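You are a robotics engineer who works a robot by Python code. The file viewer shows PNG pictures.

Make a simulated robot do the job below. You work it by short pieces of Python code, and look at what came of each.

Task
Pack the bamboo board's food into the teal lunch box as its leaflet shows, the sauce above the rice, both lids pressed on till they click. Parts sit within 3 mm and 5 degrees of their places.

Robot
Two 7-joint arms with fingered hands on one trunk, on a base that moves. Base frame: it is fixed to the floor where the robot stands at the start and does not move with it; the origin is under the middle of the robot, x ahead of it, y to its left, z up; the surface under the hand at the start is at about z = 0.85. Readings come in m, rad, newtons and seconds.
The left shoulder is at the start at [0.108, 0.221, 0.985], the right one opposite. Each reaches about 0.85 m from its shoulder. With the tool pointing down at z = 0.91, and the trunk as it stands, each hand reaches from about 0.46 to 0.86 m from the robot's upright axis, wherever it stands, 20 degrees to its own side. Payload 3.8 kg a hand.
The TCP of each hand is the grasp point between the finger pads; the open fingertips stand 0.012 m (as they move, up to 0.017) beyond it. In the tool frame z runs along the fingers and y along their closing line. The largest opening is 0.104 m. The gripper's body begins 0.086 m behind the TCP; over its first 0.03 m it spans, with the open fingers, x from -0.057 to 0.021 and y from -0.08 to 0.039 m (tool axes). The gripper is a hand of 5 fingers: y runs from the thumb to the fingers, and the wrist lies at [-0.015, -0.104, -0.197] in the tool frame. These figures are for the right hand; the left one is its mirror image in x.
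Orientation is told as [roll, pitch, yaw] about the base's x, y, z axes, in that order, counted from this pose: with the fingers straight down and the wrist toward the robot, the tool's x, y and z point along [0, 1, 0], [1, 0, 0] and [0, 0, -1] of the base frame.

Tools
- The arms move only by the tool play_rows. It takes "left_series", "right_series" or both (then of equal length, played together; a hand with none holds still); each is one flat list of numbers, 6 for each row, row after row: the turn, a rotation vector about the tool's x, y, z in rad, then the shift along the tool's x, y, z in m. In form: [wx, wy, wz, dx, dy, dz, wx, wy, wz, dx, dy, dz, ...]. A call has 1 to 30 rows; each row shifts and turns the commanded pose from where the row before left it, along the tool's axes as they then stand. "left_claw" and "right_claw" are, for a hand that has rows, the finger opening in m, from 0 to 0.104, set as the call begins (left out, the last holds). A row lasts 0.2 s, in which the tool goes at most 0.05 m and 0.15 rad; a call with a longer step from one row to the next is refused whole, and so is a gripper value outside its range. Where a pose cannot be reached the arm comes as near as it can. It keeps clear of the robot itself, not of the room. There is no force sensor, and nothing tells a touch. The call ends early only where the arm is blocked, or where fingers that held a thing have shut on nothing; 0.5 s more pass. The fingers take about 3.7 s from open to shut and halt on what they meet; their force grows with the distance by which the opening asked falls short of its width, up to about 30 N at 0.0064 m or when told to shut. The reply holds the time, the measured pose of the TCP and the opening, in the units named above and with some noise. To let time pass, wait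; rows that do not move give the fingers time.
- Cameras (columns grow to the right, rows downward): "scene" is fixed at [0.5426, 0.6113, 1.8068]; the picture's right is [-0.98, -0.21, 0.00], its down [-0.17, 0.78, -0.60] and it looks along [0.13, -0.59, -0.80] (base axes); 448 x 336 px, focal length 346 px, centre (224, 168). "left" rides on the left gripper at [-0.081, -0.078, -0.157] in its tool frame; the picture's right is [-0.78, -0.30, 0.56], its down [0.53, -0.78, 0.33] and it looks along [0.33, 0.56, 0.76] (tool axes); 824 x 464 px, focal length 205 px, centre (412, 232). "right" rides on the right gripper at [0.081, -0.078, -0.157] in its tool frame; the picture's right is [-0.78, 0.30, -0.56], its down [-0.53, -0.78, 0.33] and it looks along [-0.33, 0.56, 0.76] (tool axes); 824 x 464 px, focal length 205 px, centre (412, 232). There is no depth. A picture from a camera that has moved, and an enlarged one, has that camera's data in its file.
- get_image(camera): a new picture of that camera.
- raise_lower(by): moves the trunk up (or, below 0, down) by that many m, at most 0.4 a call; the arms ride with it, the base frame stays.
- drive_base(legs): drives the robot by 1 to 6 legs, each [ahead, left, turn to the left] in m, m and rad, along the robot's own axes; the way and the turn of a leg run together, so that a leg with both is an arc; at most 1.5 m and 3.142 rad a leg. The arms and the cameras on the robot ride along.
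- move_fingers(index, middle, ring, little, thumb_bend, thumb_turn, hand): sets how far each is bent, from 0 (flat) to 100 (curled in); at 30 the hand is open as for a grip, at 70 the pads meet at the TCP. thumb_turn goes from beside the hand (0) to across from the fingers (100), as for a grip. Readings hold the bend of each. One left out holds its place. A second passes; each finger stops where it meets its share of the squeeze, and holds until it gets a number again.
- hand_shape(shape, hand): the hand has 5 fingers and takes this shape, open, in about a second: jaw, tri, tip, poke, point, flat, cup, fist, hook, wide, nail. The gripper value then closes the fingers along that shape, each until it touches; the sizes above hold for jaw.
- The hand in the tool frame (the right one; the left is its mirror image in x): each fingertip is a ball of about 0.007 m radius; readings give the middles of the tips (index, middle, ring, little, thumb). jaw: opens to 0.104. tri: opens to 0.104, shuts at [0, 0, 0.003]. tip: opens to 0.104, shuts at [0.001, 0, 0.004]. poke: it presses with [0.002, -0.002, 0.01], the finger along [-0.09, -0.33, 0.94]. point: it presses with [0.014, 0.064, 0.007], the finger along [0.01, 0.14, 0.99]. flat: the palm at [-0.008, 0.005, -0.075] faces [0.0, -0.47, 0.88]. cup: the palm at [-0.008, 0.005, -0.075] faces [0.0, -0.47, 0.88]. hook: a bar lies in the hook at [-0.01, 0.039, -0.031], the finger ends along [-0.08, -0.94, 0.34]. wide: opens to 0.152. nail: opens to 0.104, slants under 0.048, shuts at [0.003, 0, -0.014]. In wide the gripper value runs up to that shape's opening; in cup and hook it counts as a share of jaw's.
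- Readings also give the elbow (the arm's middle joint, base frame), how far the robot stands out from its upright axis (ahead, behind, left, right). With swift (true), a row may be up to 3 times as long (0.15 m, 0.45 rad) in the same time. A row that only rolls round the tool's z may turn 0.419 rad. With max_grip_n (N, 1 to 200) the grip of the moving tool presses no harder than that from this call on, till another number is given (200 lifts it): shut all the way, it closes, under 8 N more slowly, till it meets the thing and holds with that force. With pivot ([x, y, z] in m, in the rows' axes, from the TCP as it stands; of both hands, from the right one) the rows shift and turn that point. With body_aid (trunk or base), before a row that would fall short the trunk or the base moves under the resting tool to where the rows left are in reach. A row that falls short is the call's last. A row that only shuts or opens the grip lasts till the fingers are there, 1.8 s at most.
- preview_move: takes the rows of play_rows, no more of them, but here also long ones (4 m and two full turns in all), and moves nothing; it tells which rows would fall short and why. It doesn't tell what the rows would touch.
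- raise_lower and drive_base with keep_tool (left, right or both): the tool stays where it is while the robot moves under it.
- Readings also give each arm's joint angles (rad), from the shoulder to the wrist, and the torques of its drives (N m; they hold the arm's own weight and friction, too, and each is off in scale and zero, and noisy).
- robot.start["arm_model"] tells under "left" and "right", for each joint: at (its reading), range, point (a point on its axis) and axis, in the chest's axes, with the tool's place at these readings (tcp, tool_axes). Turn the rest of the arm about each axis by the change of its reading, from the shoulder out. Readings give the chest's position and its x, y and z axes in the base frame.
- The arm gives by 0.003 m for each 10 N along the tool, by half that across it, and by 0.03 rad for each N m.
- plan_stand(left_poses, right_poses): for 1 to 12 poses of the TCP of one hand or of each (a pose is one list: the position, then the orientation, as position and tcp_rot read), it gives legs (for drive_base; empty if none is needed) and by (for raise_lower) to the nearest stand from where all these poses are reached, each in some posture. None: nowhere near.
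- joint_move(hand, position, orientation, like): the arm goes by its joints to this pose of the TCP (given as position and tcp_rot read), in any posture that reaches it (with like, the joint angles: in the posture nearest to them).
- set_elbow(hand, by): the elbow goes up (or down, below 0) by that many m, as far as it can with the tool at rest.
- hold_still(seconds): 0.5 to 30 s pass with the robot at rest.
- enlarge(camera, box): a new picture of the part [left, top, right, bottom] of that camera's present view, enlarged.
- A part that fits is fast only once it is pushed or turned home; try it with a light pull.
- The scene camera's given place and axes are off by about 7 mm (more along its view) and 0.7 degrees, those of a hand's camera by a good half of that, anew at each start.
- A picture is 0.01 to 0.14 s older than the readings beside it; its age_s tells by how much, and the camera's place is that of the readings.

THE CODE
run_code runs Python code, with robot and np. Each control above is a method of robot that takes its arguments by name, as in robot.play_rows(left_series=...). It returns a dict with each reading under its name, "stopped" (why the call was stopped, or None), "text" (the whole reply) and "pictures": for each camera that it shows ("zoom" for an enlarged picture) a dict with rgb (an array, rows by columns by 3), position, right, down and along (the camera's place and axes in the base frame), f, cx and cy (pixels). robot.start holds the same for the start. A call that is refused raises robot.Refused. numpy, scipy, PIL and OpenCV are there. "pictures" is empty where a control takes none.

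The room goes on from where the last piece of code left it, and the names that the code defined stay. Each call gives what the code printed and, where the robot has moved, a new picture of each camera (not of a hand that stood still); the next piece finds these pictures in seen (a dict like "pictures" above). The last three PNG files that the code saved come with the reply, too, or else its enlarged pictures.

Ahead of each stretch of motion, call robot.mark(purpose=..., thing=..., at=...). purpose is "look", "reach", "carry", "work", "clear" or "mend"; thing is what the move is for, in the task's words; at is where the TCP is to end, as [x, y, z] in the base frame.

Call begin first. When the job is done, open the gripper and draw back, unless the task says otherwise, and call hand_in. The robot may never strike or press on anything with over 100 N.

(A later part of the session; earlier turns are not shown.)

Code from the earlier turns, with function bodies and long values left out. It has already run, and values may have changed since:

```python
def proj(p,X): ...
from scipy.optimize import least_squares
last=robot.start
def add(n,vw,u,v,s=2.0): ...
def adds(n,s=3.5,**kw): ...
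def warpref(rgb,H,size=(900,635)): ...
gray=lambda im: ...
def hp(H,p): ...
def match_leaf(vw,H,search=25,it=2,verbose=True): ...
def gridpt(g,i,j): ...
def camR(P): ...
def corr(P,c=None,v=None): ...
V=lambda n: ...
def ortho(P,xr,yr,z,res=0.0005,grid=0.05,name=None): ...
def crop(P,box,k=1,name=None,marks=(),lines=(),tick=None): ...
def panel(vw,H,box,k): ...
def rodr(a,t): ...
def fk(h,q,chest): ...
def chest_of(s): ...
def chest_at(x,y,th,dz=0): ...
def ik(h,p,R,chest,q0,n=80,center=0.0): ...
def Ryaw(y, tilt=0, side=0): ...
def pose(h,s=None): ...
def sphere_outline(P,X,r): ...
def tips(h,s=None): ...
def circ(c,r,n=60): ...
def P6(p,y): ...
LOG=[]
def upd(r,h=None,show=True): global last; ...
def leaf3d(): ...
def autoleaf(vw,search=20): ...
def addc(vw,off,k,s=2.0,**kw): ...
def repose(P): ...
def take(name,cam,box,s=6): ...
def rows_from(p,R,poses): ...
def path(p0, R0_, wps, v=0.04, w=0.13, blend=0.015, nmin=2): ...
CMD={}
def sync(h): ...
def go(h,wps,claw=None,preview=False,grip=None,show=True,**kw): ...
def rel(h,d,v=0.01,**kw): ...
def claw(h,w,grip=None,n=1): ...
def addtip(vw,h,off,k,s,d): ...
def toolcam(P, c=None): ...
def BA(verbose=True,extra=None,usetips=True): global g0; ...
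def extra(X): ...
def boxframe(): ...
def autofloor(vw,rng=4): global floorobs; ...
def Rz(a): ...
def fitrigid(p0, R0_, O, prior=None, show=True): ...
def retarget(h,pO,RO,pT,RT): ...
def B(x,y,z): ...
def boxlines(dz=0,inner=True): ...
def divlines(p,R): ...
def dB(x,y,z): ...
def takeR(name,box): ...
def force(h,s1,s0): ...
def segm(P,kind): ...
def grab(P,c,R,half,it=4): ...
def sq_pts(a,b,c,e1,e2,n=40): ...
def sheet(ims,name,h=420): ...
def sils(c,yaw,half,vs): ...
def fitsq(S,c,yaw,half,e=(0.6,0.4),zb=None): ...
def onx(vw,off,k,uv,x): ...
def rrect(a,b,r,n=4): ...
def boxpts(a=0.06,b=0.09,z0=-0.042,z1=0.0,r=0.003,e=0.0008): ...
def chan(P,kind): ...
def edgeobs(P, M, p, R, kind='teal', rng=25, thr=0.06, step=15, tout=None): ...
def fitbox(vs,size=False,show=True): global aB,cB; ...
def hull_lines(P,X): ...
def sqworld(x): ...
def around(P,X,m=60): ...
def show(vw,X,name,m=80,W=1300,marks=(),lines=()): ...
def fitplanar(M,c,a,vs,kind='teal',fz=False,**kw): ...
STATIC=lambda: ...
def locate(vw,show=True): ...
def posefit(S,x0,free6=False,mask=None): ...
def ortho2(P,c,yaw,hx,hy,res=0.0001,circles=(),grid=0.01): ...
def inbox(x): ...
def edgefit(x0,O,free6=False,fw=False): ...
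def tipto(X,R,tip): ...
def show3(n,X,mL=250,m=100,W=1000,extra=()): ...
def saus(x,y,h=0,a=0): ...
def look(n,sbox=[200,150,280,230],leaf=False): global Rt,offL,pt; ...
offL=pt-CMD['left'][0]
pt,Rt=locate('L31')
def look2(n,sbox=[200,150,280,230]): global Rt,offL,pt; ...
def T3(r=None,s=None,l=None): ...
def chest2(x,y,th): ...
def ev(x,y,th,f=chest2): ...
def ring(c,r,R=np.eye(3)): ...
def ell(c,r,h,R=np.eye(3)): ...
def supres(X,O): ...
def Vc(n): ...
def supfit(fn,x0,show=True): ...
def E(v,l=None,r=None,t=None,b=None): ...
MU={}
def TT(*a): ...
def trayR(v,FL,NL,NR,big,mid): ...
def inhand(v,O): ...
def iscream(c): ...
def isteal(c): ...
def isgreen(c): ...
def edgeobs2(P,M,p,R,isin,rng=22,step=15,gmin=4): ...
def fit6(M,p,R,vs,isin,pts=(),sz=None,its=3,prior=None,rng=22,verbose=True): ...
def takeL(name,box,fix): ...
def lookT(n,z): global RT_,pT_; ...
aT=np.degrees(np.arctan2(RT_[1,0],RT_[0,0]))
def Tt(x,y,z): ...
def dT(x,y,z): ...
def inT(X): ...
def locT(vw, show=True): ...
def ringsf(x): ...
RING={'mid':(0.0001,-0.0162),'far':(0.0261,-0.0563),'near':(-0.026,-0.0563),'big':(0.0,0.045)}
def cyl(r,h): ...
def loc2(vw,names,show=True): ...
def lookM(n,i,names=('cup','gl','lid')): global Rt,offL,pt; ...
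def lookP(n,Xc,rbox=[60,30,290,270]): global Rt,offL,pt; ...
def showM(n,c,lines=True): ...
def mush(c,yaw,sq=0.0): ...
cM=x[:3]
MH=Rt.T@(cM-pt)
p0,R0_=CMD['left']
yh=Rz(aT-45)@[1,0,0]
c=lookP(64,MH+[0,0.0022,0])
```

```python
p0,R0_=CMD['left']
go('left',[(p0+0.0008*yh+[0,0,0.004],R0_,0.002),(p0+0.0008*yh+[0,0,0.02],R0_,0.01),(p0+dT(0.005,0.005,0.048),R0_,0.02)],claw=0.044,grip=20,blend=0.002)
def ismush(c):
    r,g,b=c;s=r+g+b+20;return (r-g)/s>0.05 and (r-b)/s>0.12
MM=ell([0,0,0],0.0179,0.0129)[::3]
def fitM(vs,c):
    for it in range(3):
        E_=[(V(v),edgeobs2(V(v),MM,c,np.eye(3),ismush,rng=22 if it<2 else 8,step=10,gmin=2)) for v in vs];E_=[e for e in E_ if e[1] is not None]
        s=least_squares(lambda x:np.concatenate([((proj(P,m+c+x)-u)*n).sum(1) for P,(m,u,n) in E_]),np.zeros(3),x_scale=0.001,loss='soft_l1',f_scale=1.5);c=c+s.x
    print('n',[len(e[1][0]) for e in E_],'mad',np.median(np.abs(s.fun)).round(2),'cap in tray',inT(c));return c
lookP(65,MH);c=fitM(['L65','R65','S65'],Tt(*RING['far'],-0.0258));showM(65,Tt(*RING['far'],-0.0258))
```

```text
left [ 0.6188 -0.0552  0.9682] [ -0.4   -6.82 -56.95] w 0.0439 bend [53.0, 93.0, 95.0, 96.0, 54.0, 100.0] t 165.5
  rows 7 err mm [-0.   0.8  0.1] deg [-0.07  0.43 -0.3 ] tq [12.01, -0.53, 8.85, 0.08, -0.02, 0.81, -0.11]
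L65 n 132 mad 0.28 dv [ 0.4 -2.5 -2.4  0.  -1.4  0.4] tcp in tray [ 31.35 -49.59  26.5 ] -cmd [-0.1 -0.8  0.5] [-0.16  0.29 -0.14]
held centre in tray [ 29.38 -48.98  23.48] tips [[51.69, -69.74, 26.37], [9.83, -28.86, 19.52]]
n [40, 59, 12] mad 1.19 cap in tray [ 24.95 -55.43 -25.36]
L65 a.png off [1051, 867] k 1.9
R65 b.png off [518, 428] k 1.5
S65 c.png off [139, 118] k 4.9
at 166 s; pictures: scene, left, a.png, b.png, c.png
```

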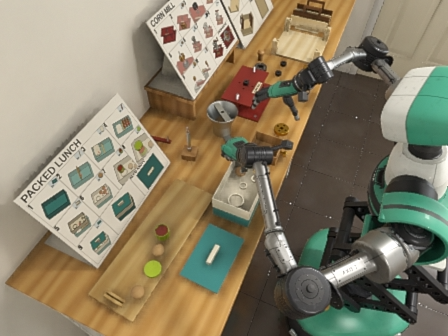

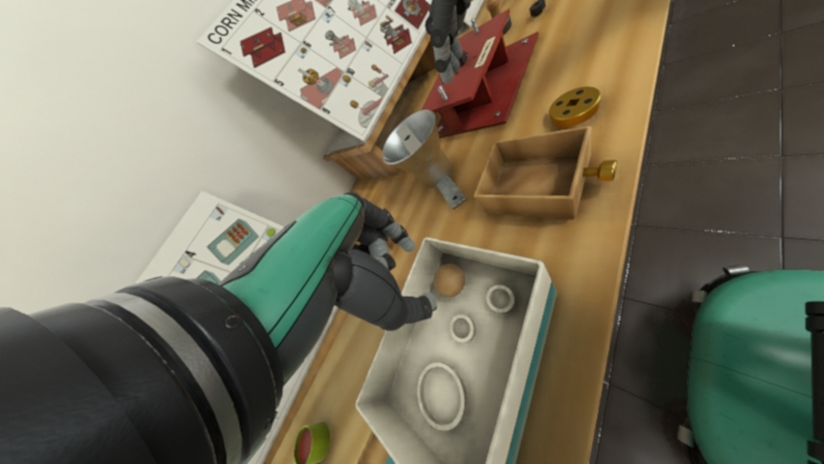

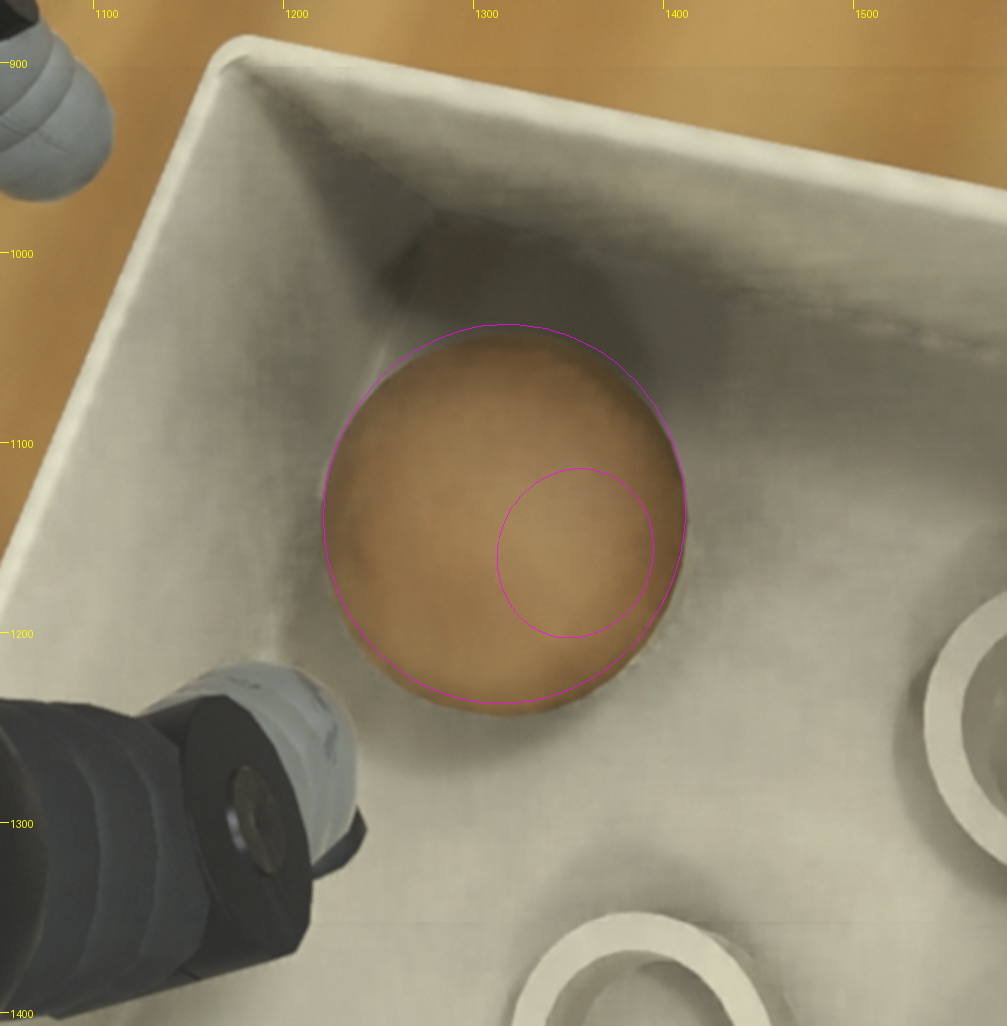

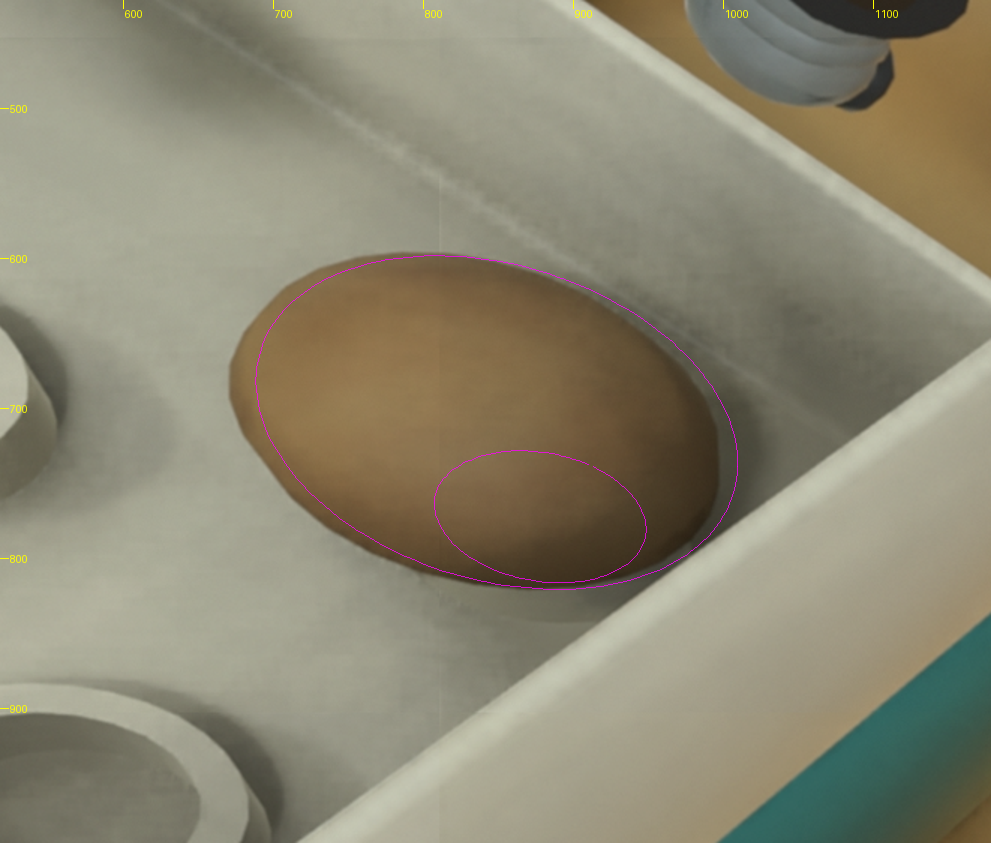

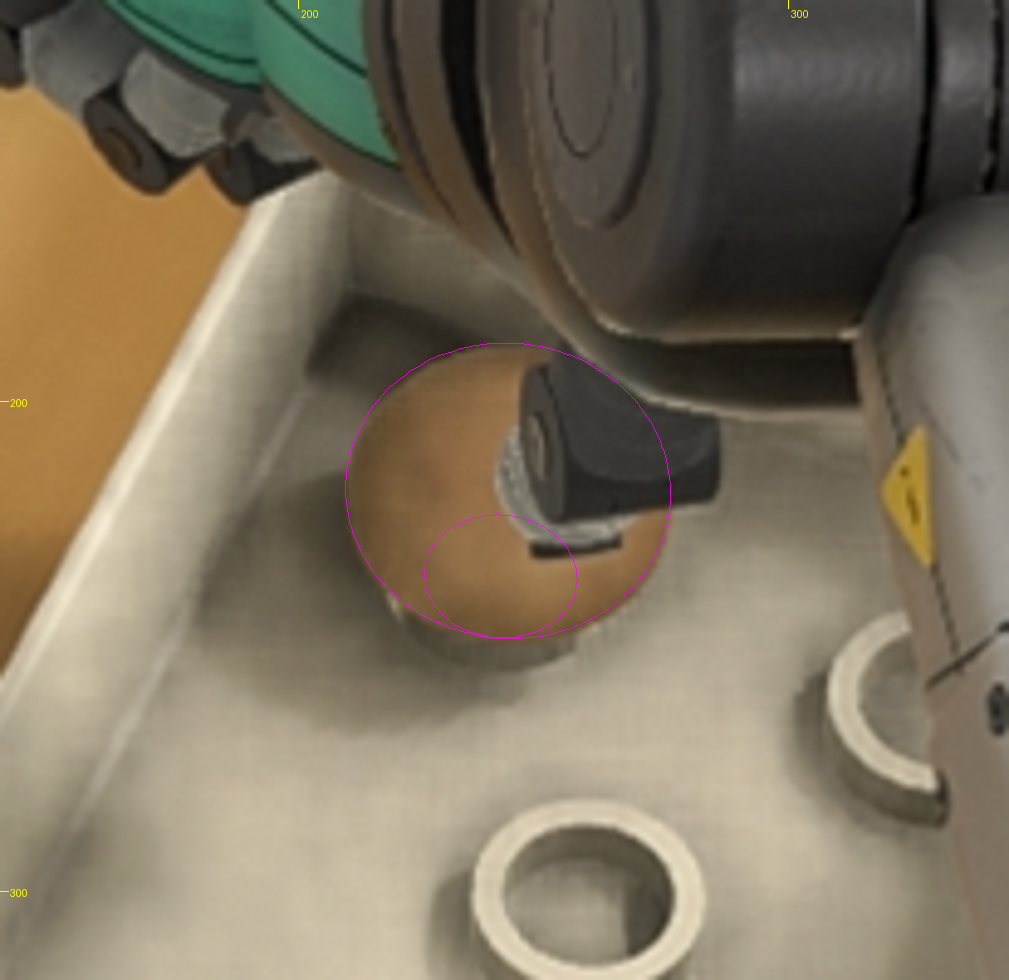

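```python
Rm=Ryaw(-38,-7);MID=np.array([-0.0003,-0.0014,0.0034]);pG=MU[3][:3]-Rm@MID
robot.mark(purpose='reach',thing='second mushroom',at=pG.tolist())
p0,R0_=CMD['left']
wp=[(np.r_[p0[:2]+0.4*(pG-p0)[:2],0.985],Ryaw(-50,-7)),(pG+[-0.008,-0.016,0.07],Rm),(pG+[0,0,0.025],Rm,0.02)]
go('left',wp+[(pG,Rm)],preview=True,blend=0.03)
go('left',wp,blend=0.03,claw=0.052)
lookM(66,3)
```

```text
17 rows; every row is in reach
left fingertips at the last pose, as now bent (base frame): [[0.84, 0.343, 0.88], [0.815, 0.374, 0.926], [0.821, 0.389, 0.935], [0.827, 0.399, 0.941], [0.794, 0.379, 0.874]]
left [0.8173 0.3611 0.9062] [ -0.17  -6.88 -38.1 ] w 0.0511 bend [50.0, 93.0, 95.0, 96.0, 50.0, 100.0] t 169.1
  rows 16 err mm [0.3 0.6 0.6] deg [-0.06  0.2  -0.12] tq [12.66, 1.68, 5.93, 1.88, 0.65, 0.55, 0.0]
L66 n [11, 25, 57] rms 0.3 dv [ 0.9  0.1  1.  -0.2  0.   0.2] tcp [0.8175 0.361  0.9064] -cmd [0.5 0.5 0.8] [-0.04  0.21 -0.21]
tips tool [[-0.0003, 0.0331, 0.004], [0.0, -0.0337, 0.0033]] mush in tool [-0.9 -4.6 29. ]
L66 a.png off [521, 545] k 1.2
at 169 s; pictures: scene, left, a.png
```

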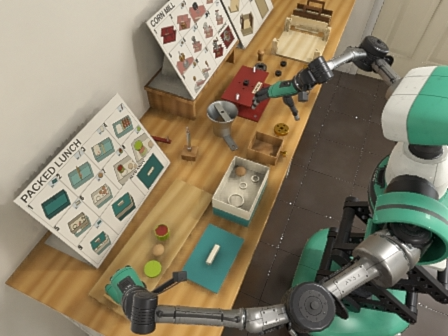

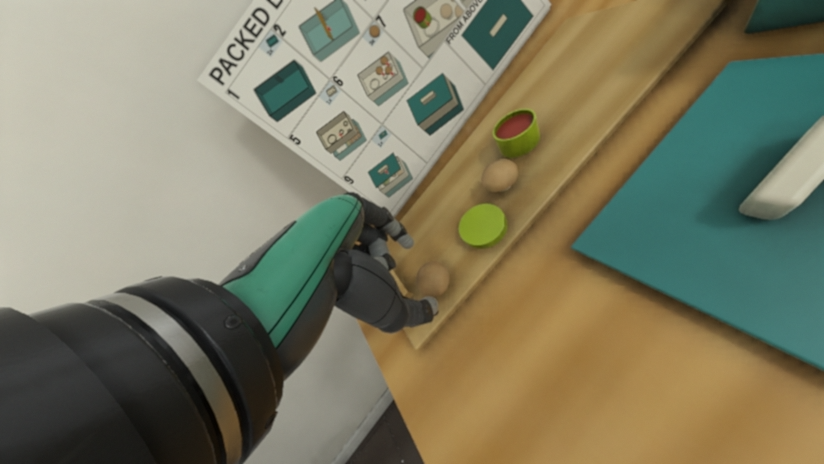

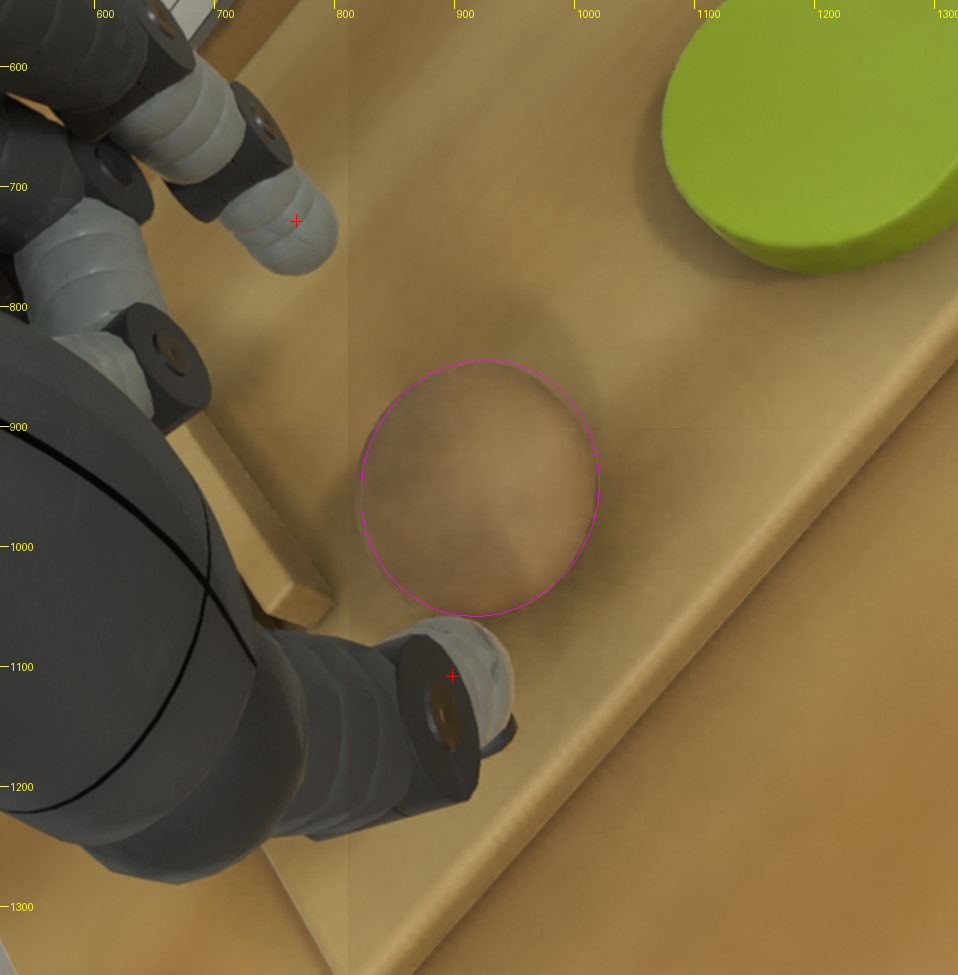

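```python
go('left',[(pG-offL*[0.6,0.6,0.8],Rm)],v=0.01)
claw('left',0.02,grip=4)
lookM(67,3)
Rn=Ryaw(aT-135,-7);pF=Tt(*RING['near'],0.018)-Rn@MH
p0,R0_=CMD['left']
wp=[(p0+[0,0,0.03],R0_,0.012),(np.r_[p0[:2]+0.22*(pF-p0)[:2],0.985],Ryaw(-50,-7)),(np.r_[p0[:2]+0.6*(pF-p0)[:2],0.99],Ryaw(-95,-7)),(np.r_[pF[:2]+0.05*(p0-pF)[:2],0.99],Rn),(pF,Rn,0.015)]
go('left',wp+[(pF-[0,0,0.045],Rn)],blend=0.02,v=0.035,preview=True)
```

```text
left [0.8172 0.3606 0.8788] [ -0.17  -6.7  -38.16] w 0.0511 bend [50.0, 93.0, 95.0, 96.0, 50.0, 100.0] t 170.3
  rows 4 err mm [ 0.5  0.4 -1.2] deg [ 0.05  0.34 -0.18] tq [12.86, 2.43, 6.15, 1.75, 0.69, 0.54, -0.03]
left [0.8171 0.3609 0.8789] [ -0.17  -6.7  -38.16] w 0.0307 bend [58.0, 96.0, 98.0, 99.0, 58.0, 100.0] t 171.4
  tips [[0.0001, 0.0214, 0.0033], [0.0082, -0.0036, -0.0514], [0.0251, -0.0072, -0.0594], [0.0365, -0.0077, -0.0653], [0.0001, -0.0229, 0.0034]]
L67 n [4, 22, 47] rms 0.32 dv [ 0.7 -0.1  0.8 -0.9  0.6 -0.4] tcp [0.8171 0.3615 0.8796] -cmd [ 0.4  1.3 -0.4] [ 0.01  0.26 -0.23]
tips tool [[0.0001, 0.0214, 0.0033], [0.0001, -0.0229, 0.0034]] mush in tool [-1.1 -0.7  2.4]
L67 a.png off [424, 486] k 1.2
26 rows; every row is in reach
left fingertips at the last pose, as now bent (base frame): [[0.541, -0.065, 0.916], [0.572, -0.054, 0.969], [0.585, -0.066, 0.976], [0.593, -0.074, 0.981], [0.578, -0.04, 0.912]]
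at 171 s; pictures: scene, left, a.png
```

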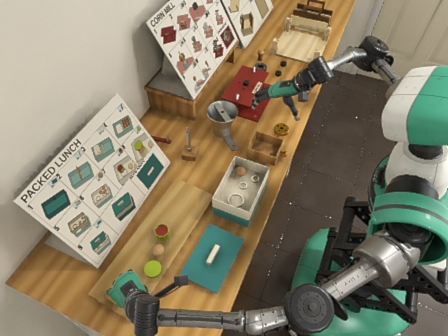

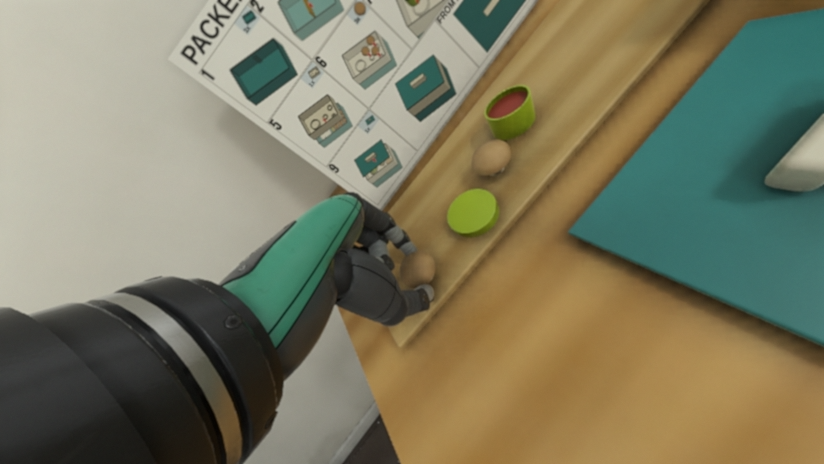

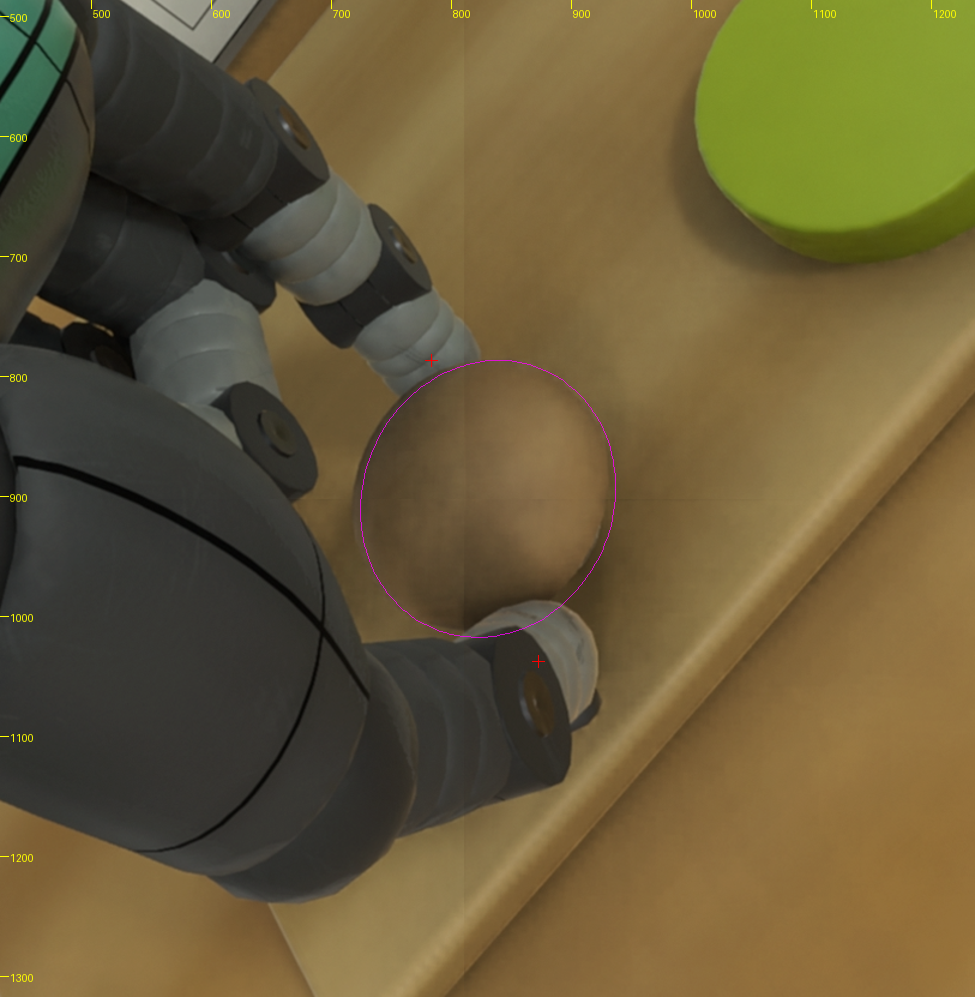

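```python
MH=np.array([-0.0004,-0.0008,0.0022])
robot.mark(purpose='carry',thing='second mushroom',at=(Tt(*RING['near'],-0.0255)-Rn@MH).tolist())
pF=Tt(*RING['near'],0.016)-Rn@MH;wp[-1]=(pF,Rn,0.015)
go('left',wp,blend=0.02,v=0.035)
c=lookP(68,MH);cM=fitM(['L68','R68','S68'],c);showM(68,cM);print((cM-pt)@Rt*1000)
```

```text
left [ 0.5587 -0.0531  0.9609] [   0.06   -7.1  -146.85] w 0.0281 bend [58.0, 98.0, 100.0, 100.0, 60.0, 100.0] t 176.6
  rows 24 err mm [-2.3 -0.8  0.5] deg [-0.1   0.06 -0.15] tq [15.09, 0.0, 8.22, 1.24, 0.91, 0.15, -0.05]
L68 n 113 mad 0.12 dv [-1.8 -2.3 -3.8  0.6  0.3  1. ] tcp in tray [-27.9  -58.36  17.24] -cmd [-2.1 -1.  -1. ] [-0.15  0.08  0.13]
held centre in tray [-27.82 -57.71  14.96] tips [[-43.1, -73.77, 16.63], [-12.39, -42.36, 11.72]]
n [29, 22, 13] mad 1.55 cap in tray [-28.5  -57.74  15.78]
L68 a.png off [848, 792] k 1.8
R68 b.png off [-125, 415] k 1.1
S68 c.png off [241, 100] k 4.8
[-0.8663 -0.1972  1.4417]
at 177 s; pictures: scene, left, a.png, b.png, c.png
```

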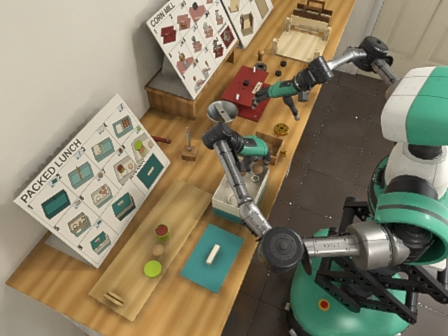

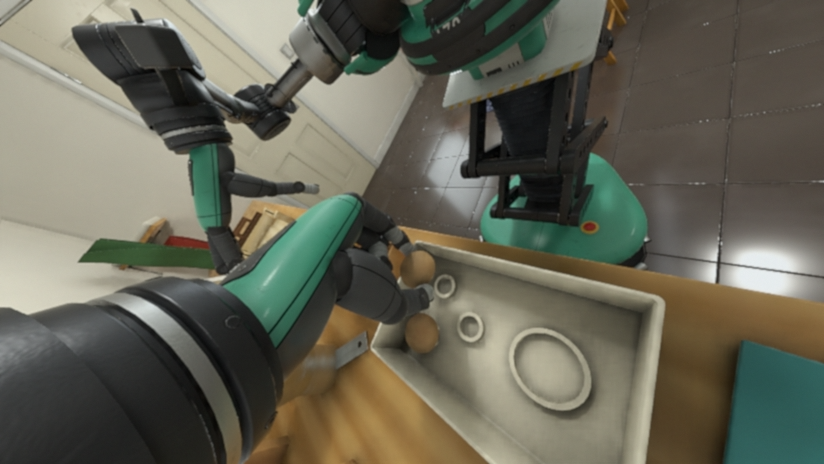

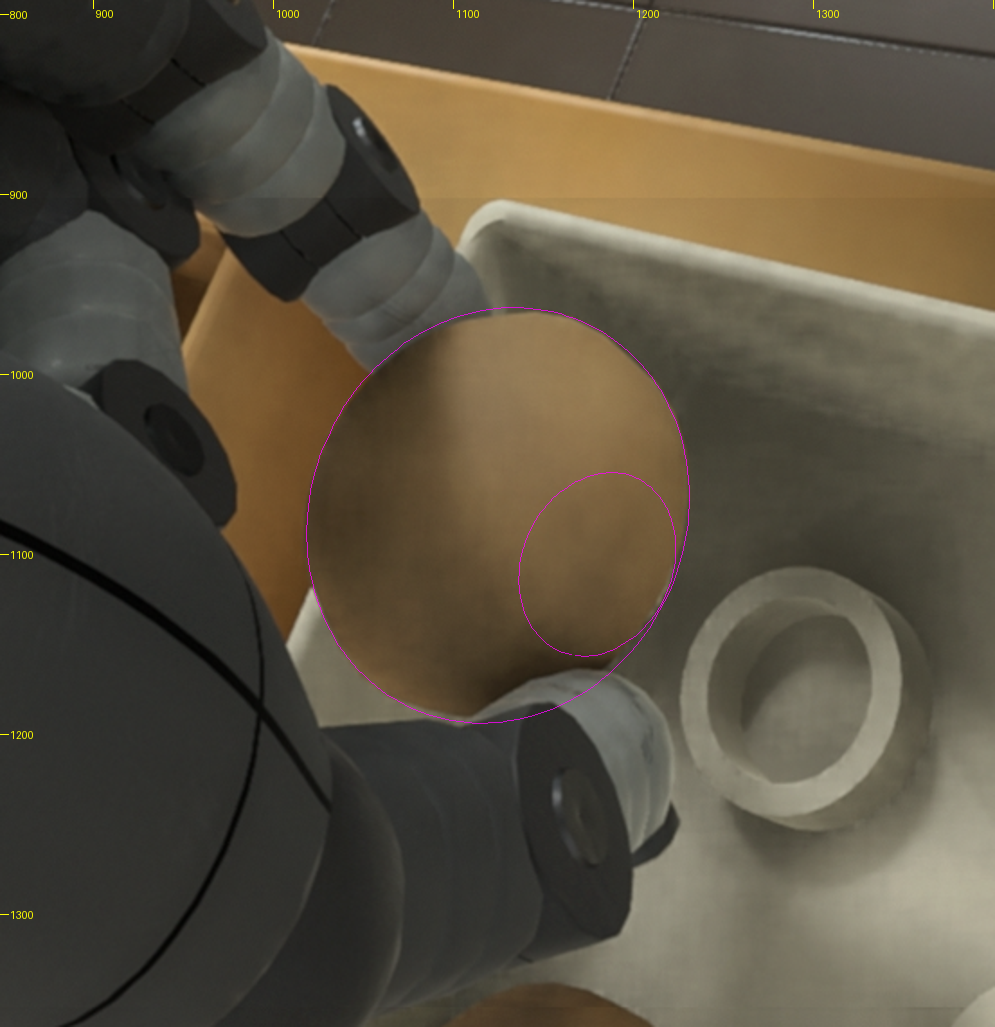

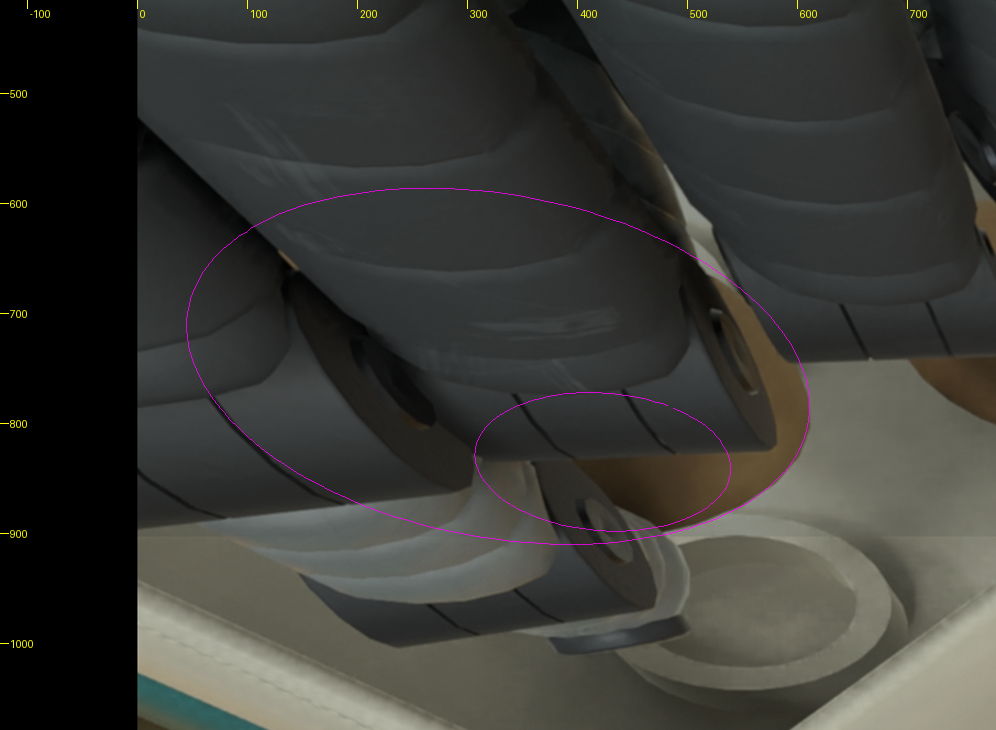

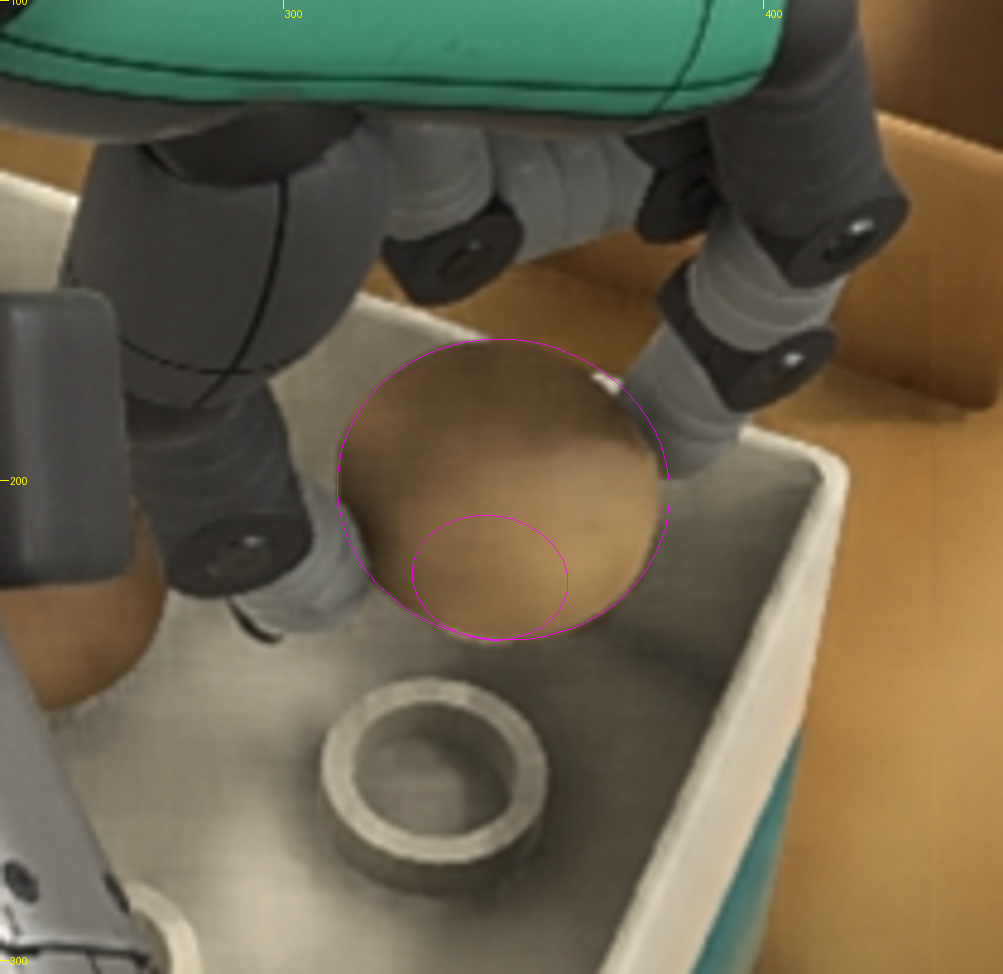

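```python
cM=Tt(-0.0282,-0.0577,0.0155);MH=Rt.T@(cM-pt)
rel('left',Tt(*RING['near'],-0.0168)-cM,v=0.012)
c=lookP(69,MH);cM=fitM(['L69','R69','S69'],c);showM(69,c)
```

```text
left [ 0.5639 -0.0504  0.9276] [   0.17   -7.1  -146.79] w 0.0281 bend [58.0, 98.0, 100.0, 100.0, 60.0, 100.0] t 177.9
  rows 4 err mm [ 0.4  1.  -0.5] deg [-0.2  -0.01 -0.07] tq [14.54, -0.95, 8.23, 1.13, 0.93, -0.04, -0.12]
L69 n 106 mad 0.14 dv [-2.1 -1.7 -4.1  0.1 -1.3  0.7] tcp in tray [-24.68 -54.92 -14.5 ] -cmd [-0.6  0.8 -0.5] [-0.2   0.07  0.28]
held centre in tray [-24.97 -54.26 -16.24] tips [[-39.83, -70.36, -15.11], [-9.2, -38.88, -20.02]]
n [34, 16, 15] mad 0.93 cap in tray [-25.27 -54.37 -16.05]
L69 a.png off [848, 795] k 1.8
R69 b.png off [68, 565] k 1.3
S69 c.png off [228, 140] k 4.8
at 178 s; pictures: scene, left, a.png, b.png, c.png
```

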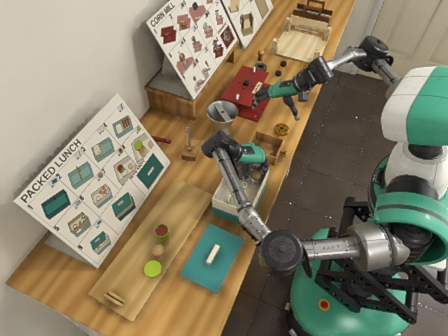

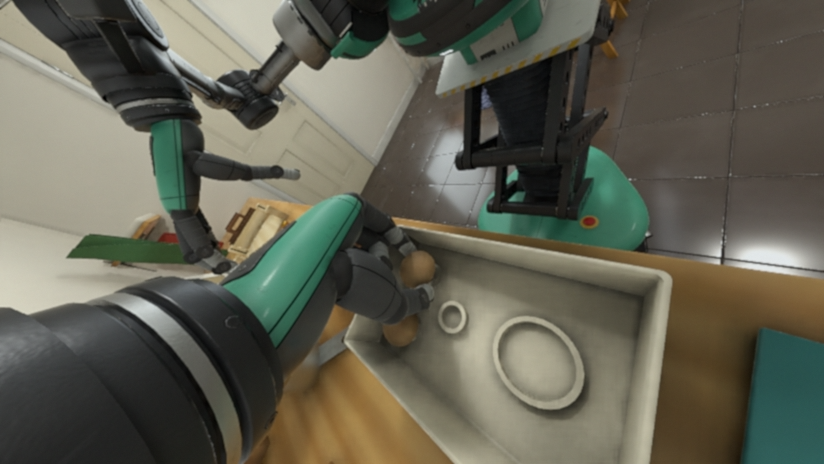

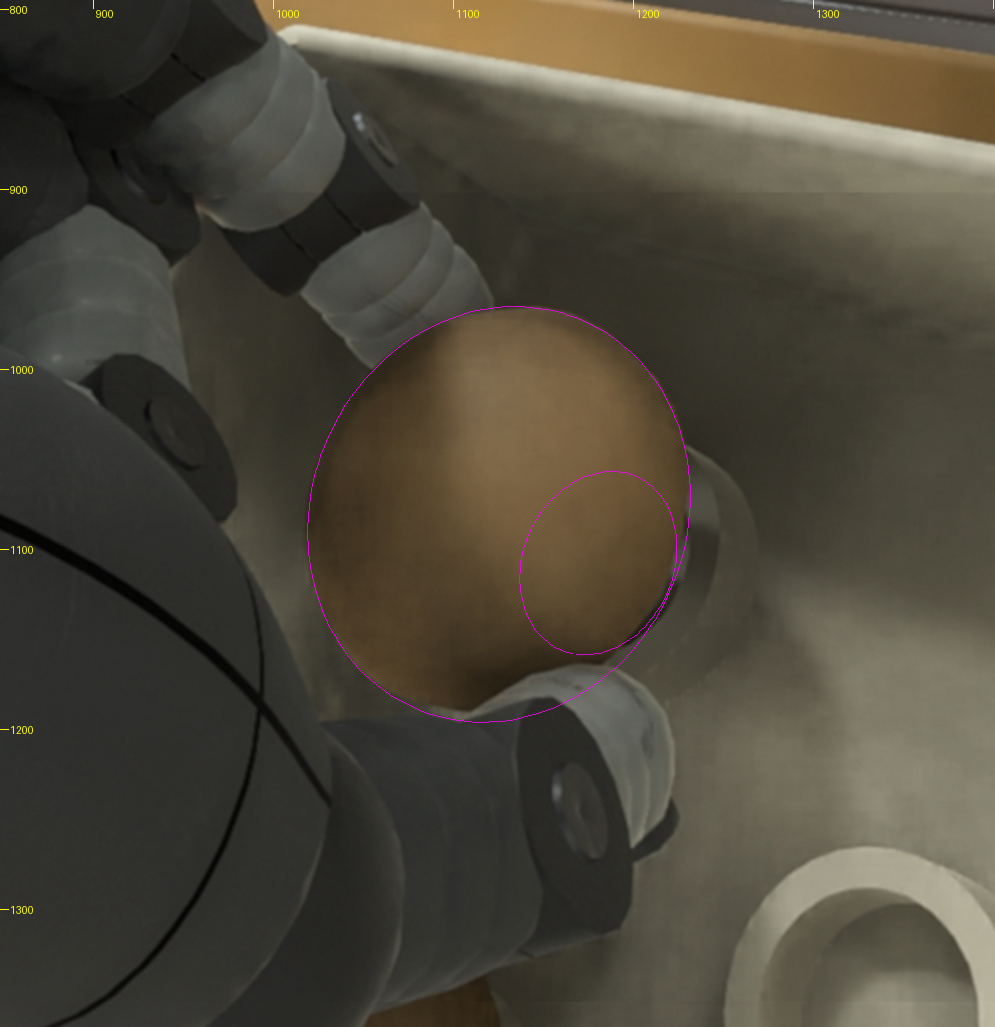

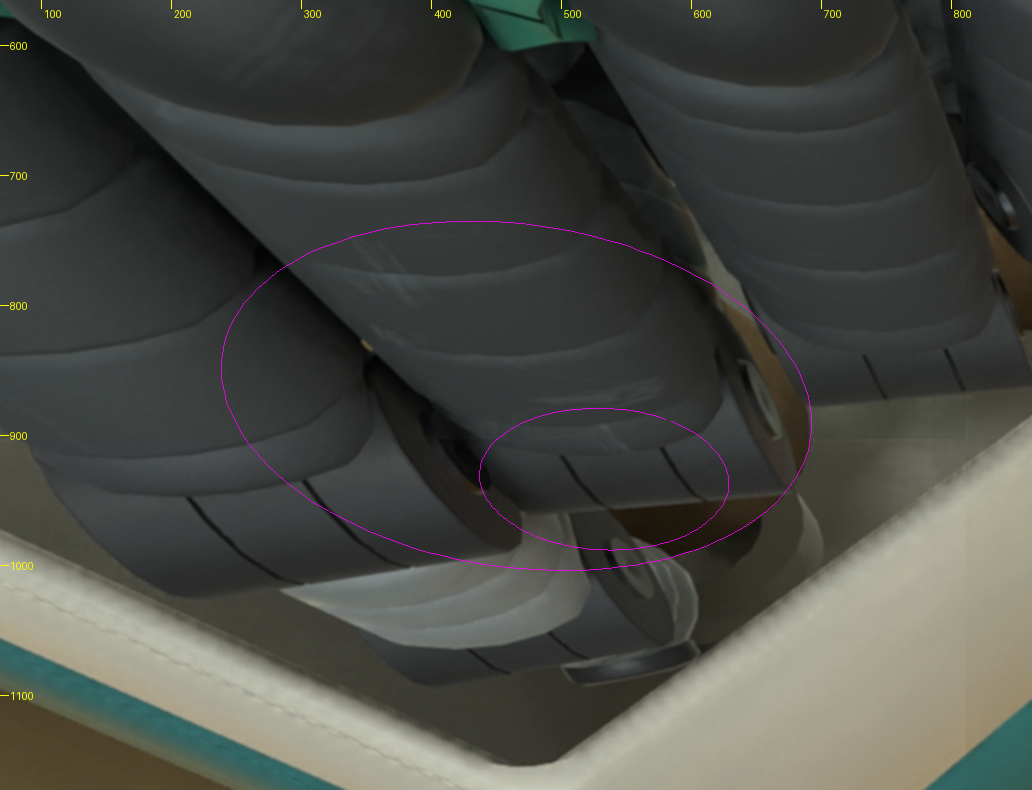

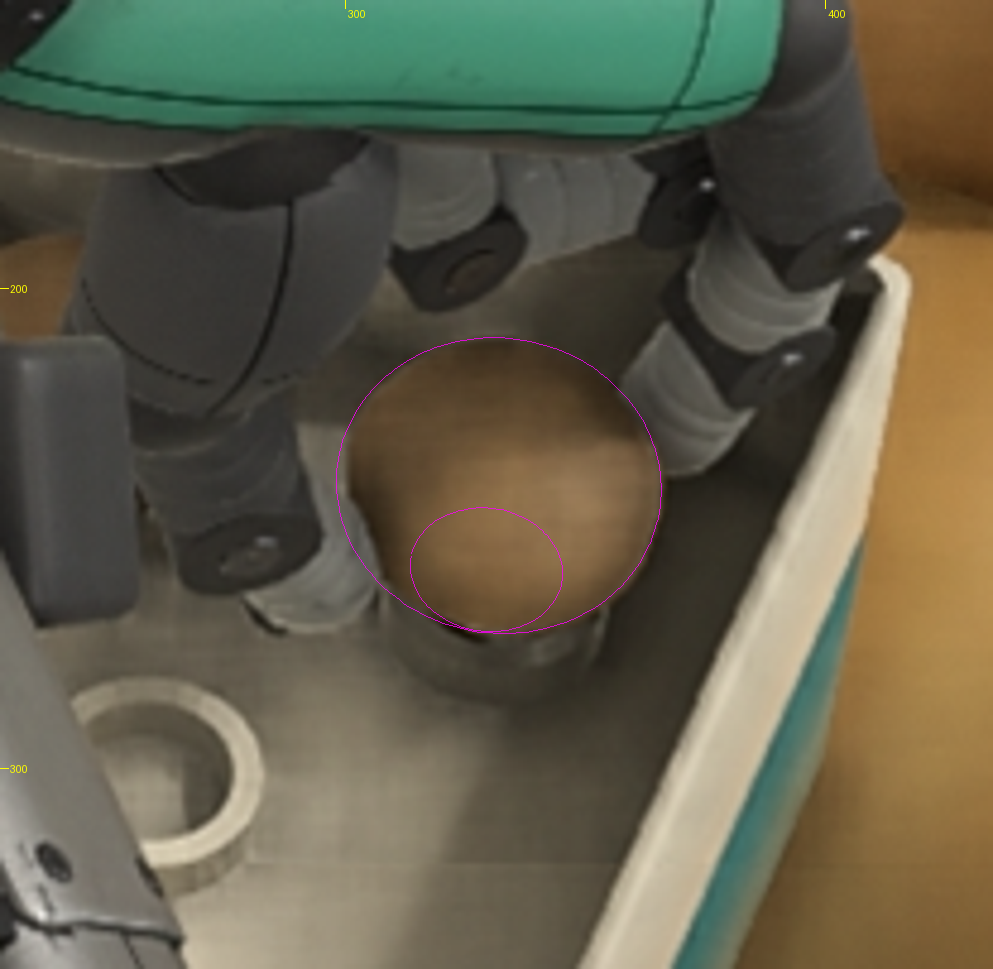

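```python
rel('left',dT(-0.0004,-0.0012,-0.0015),v=0.002)
c=lookP(70,MH);cM=fitM(['L70','R70','S70'],c);showM(70,c)
```

```text
left [ 0.5617 -0.0506  0.9269] [   0.17   -7.1  -146.79] w 0.0272 bend [58.0, 98.0, 100.0, 100.0, 60.0, 100.0] t 178.6
  rows 2 err mm [-1.1  1.9  0.3] deg [-0.2  -0.01 -0.07] tq [15.03, -0.9, 8.14, 0.98, 0.93, 0.04, -0.06]
L70 n 106 mad 0.12 dv [-2.5 -1.2 -3.9 -0.7  0.3  1.7] tcp in tray [-25.32 -56.75 -16.55] -cmd [-1.   0.2 -1. ] [-0.2   0.04  0.25]
held centre in tray [-25.62 -56.09 -18.29] tips [[-40.49, -72.2, -17.17], [-8.95, -41.82, -22.55]]
n [32, 12, 15] mad 0.93 cap in tray [-25.18 -56.29 -18.24]
L70 a.png off [848, 795] k 1.8
R70 b.png off [92, 587] k 1.3
S70 c.png off [230, 140] k 4.8
at 179 s; pictures: scene, a.png, b.png, c.png
```

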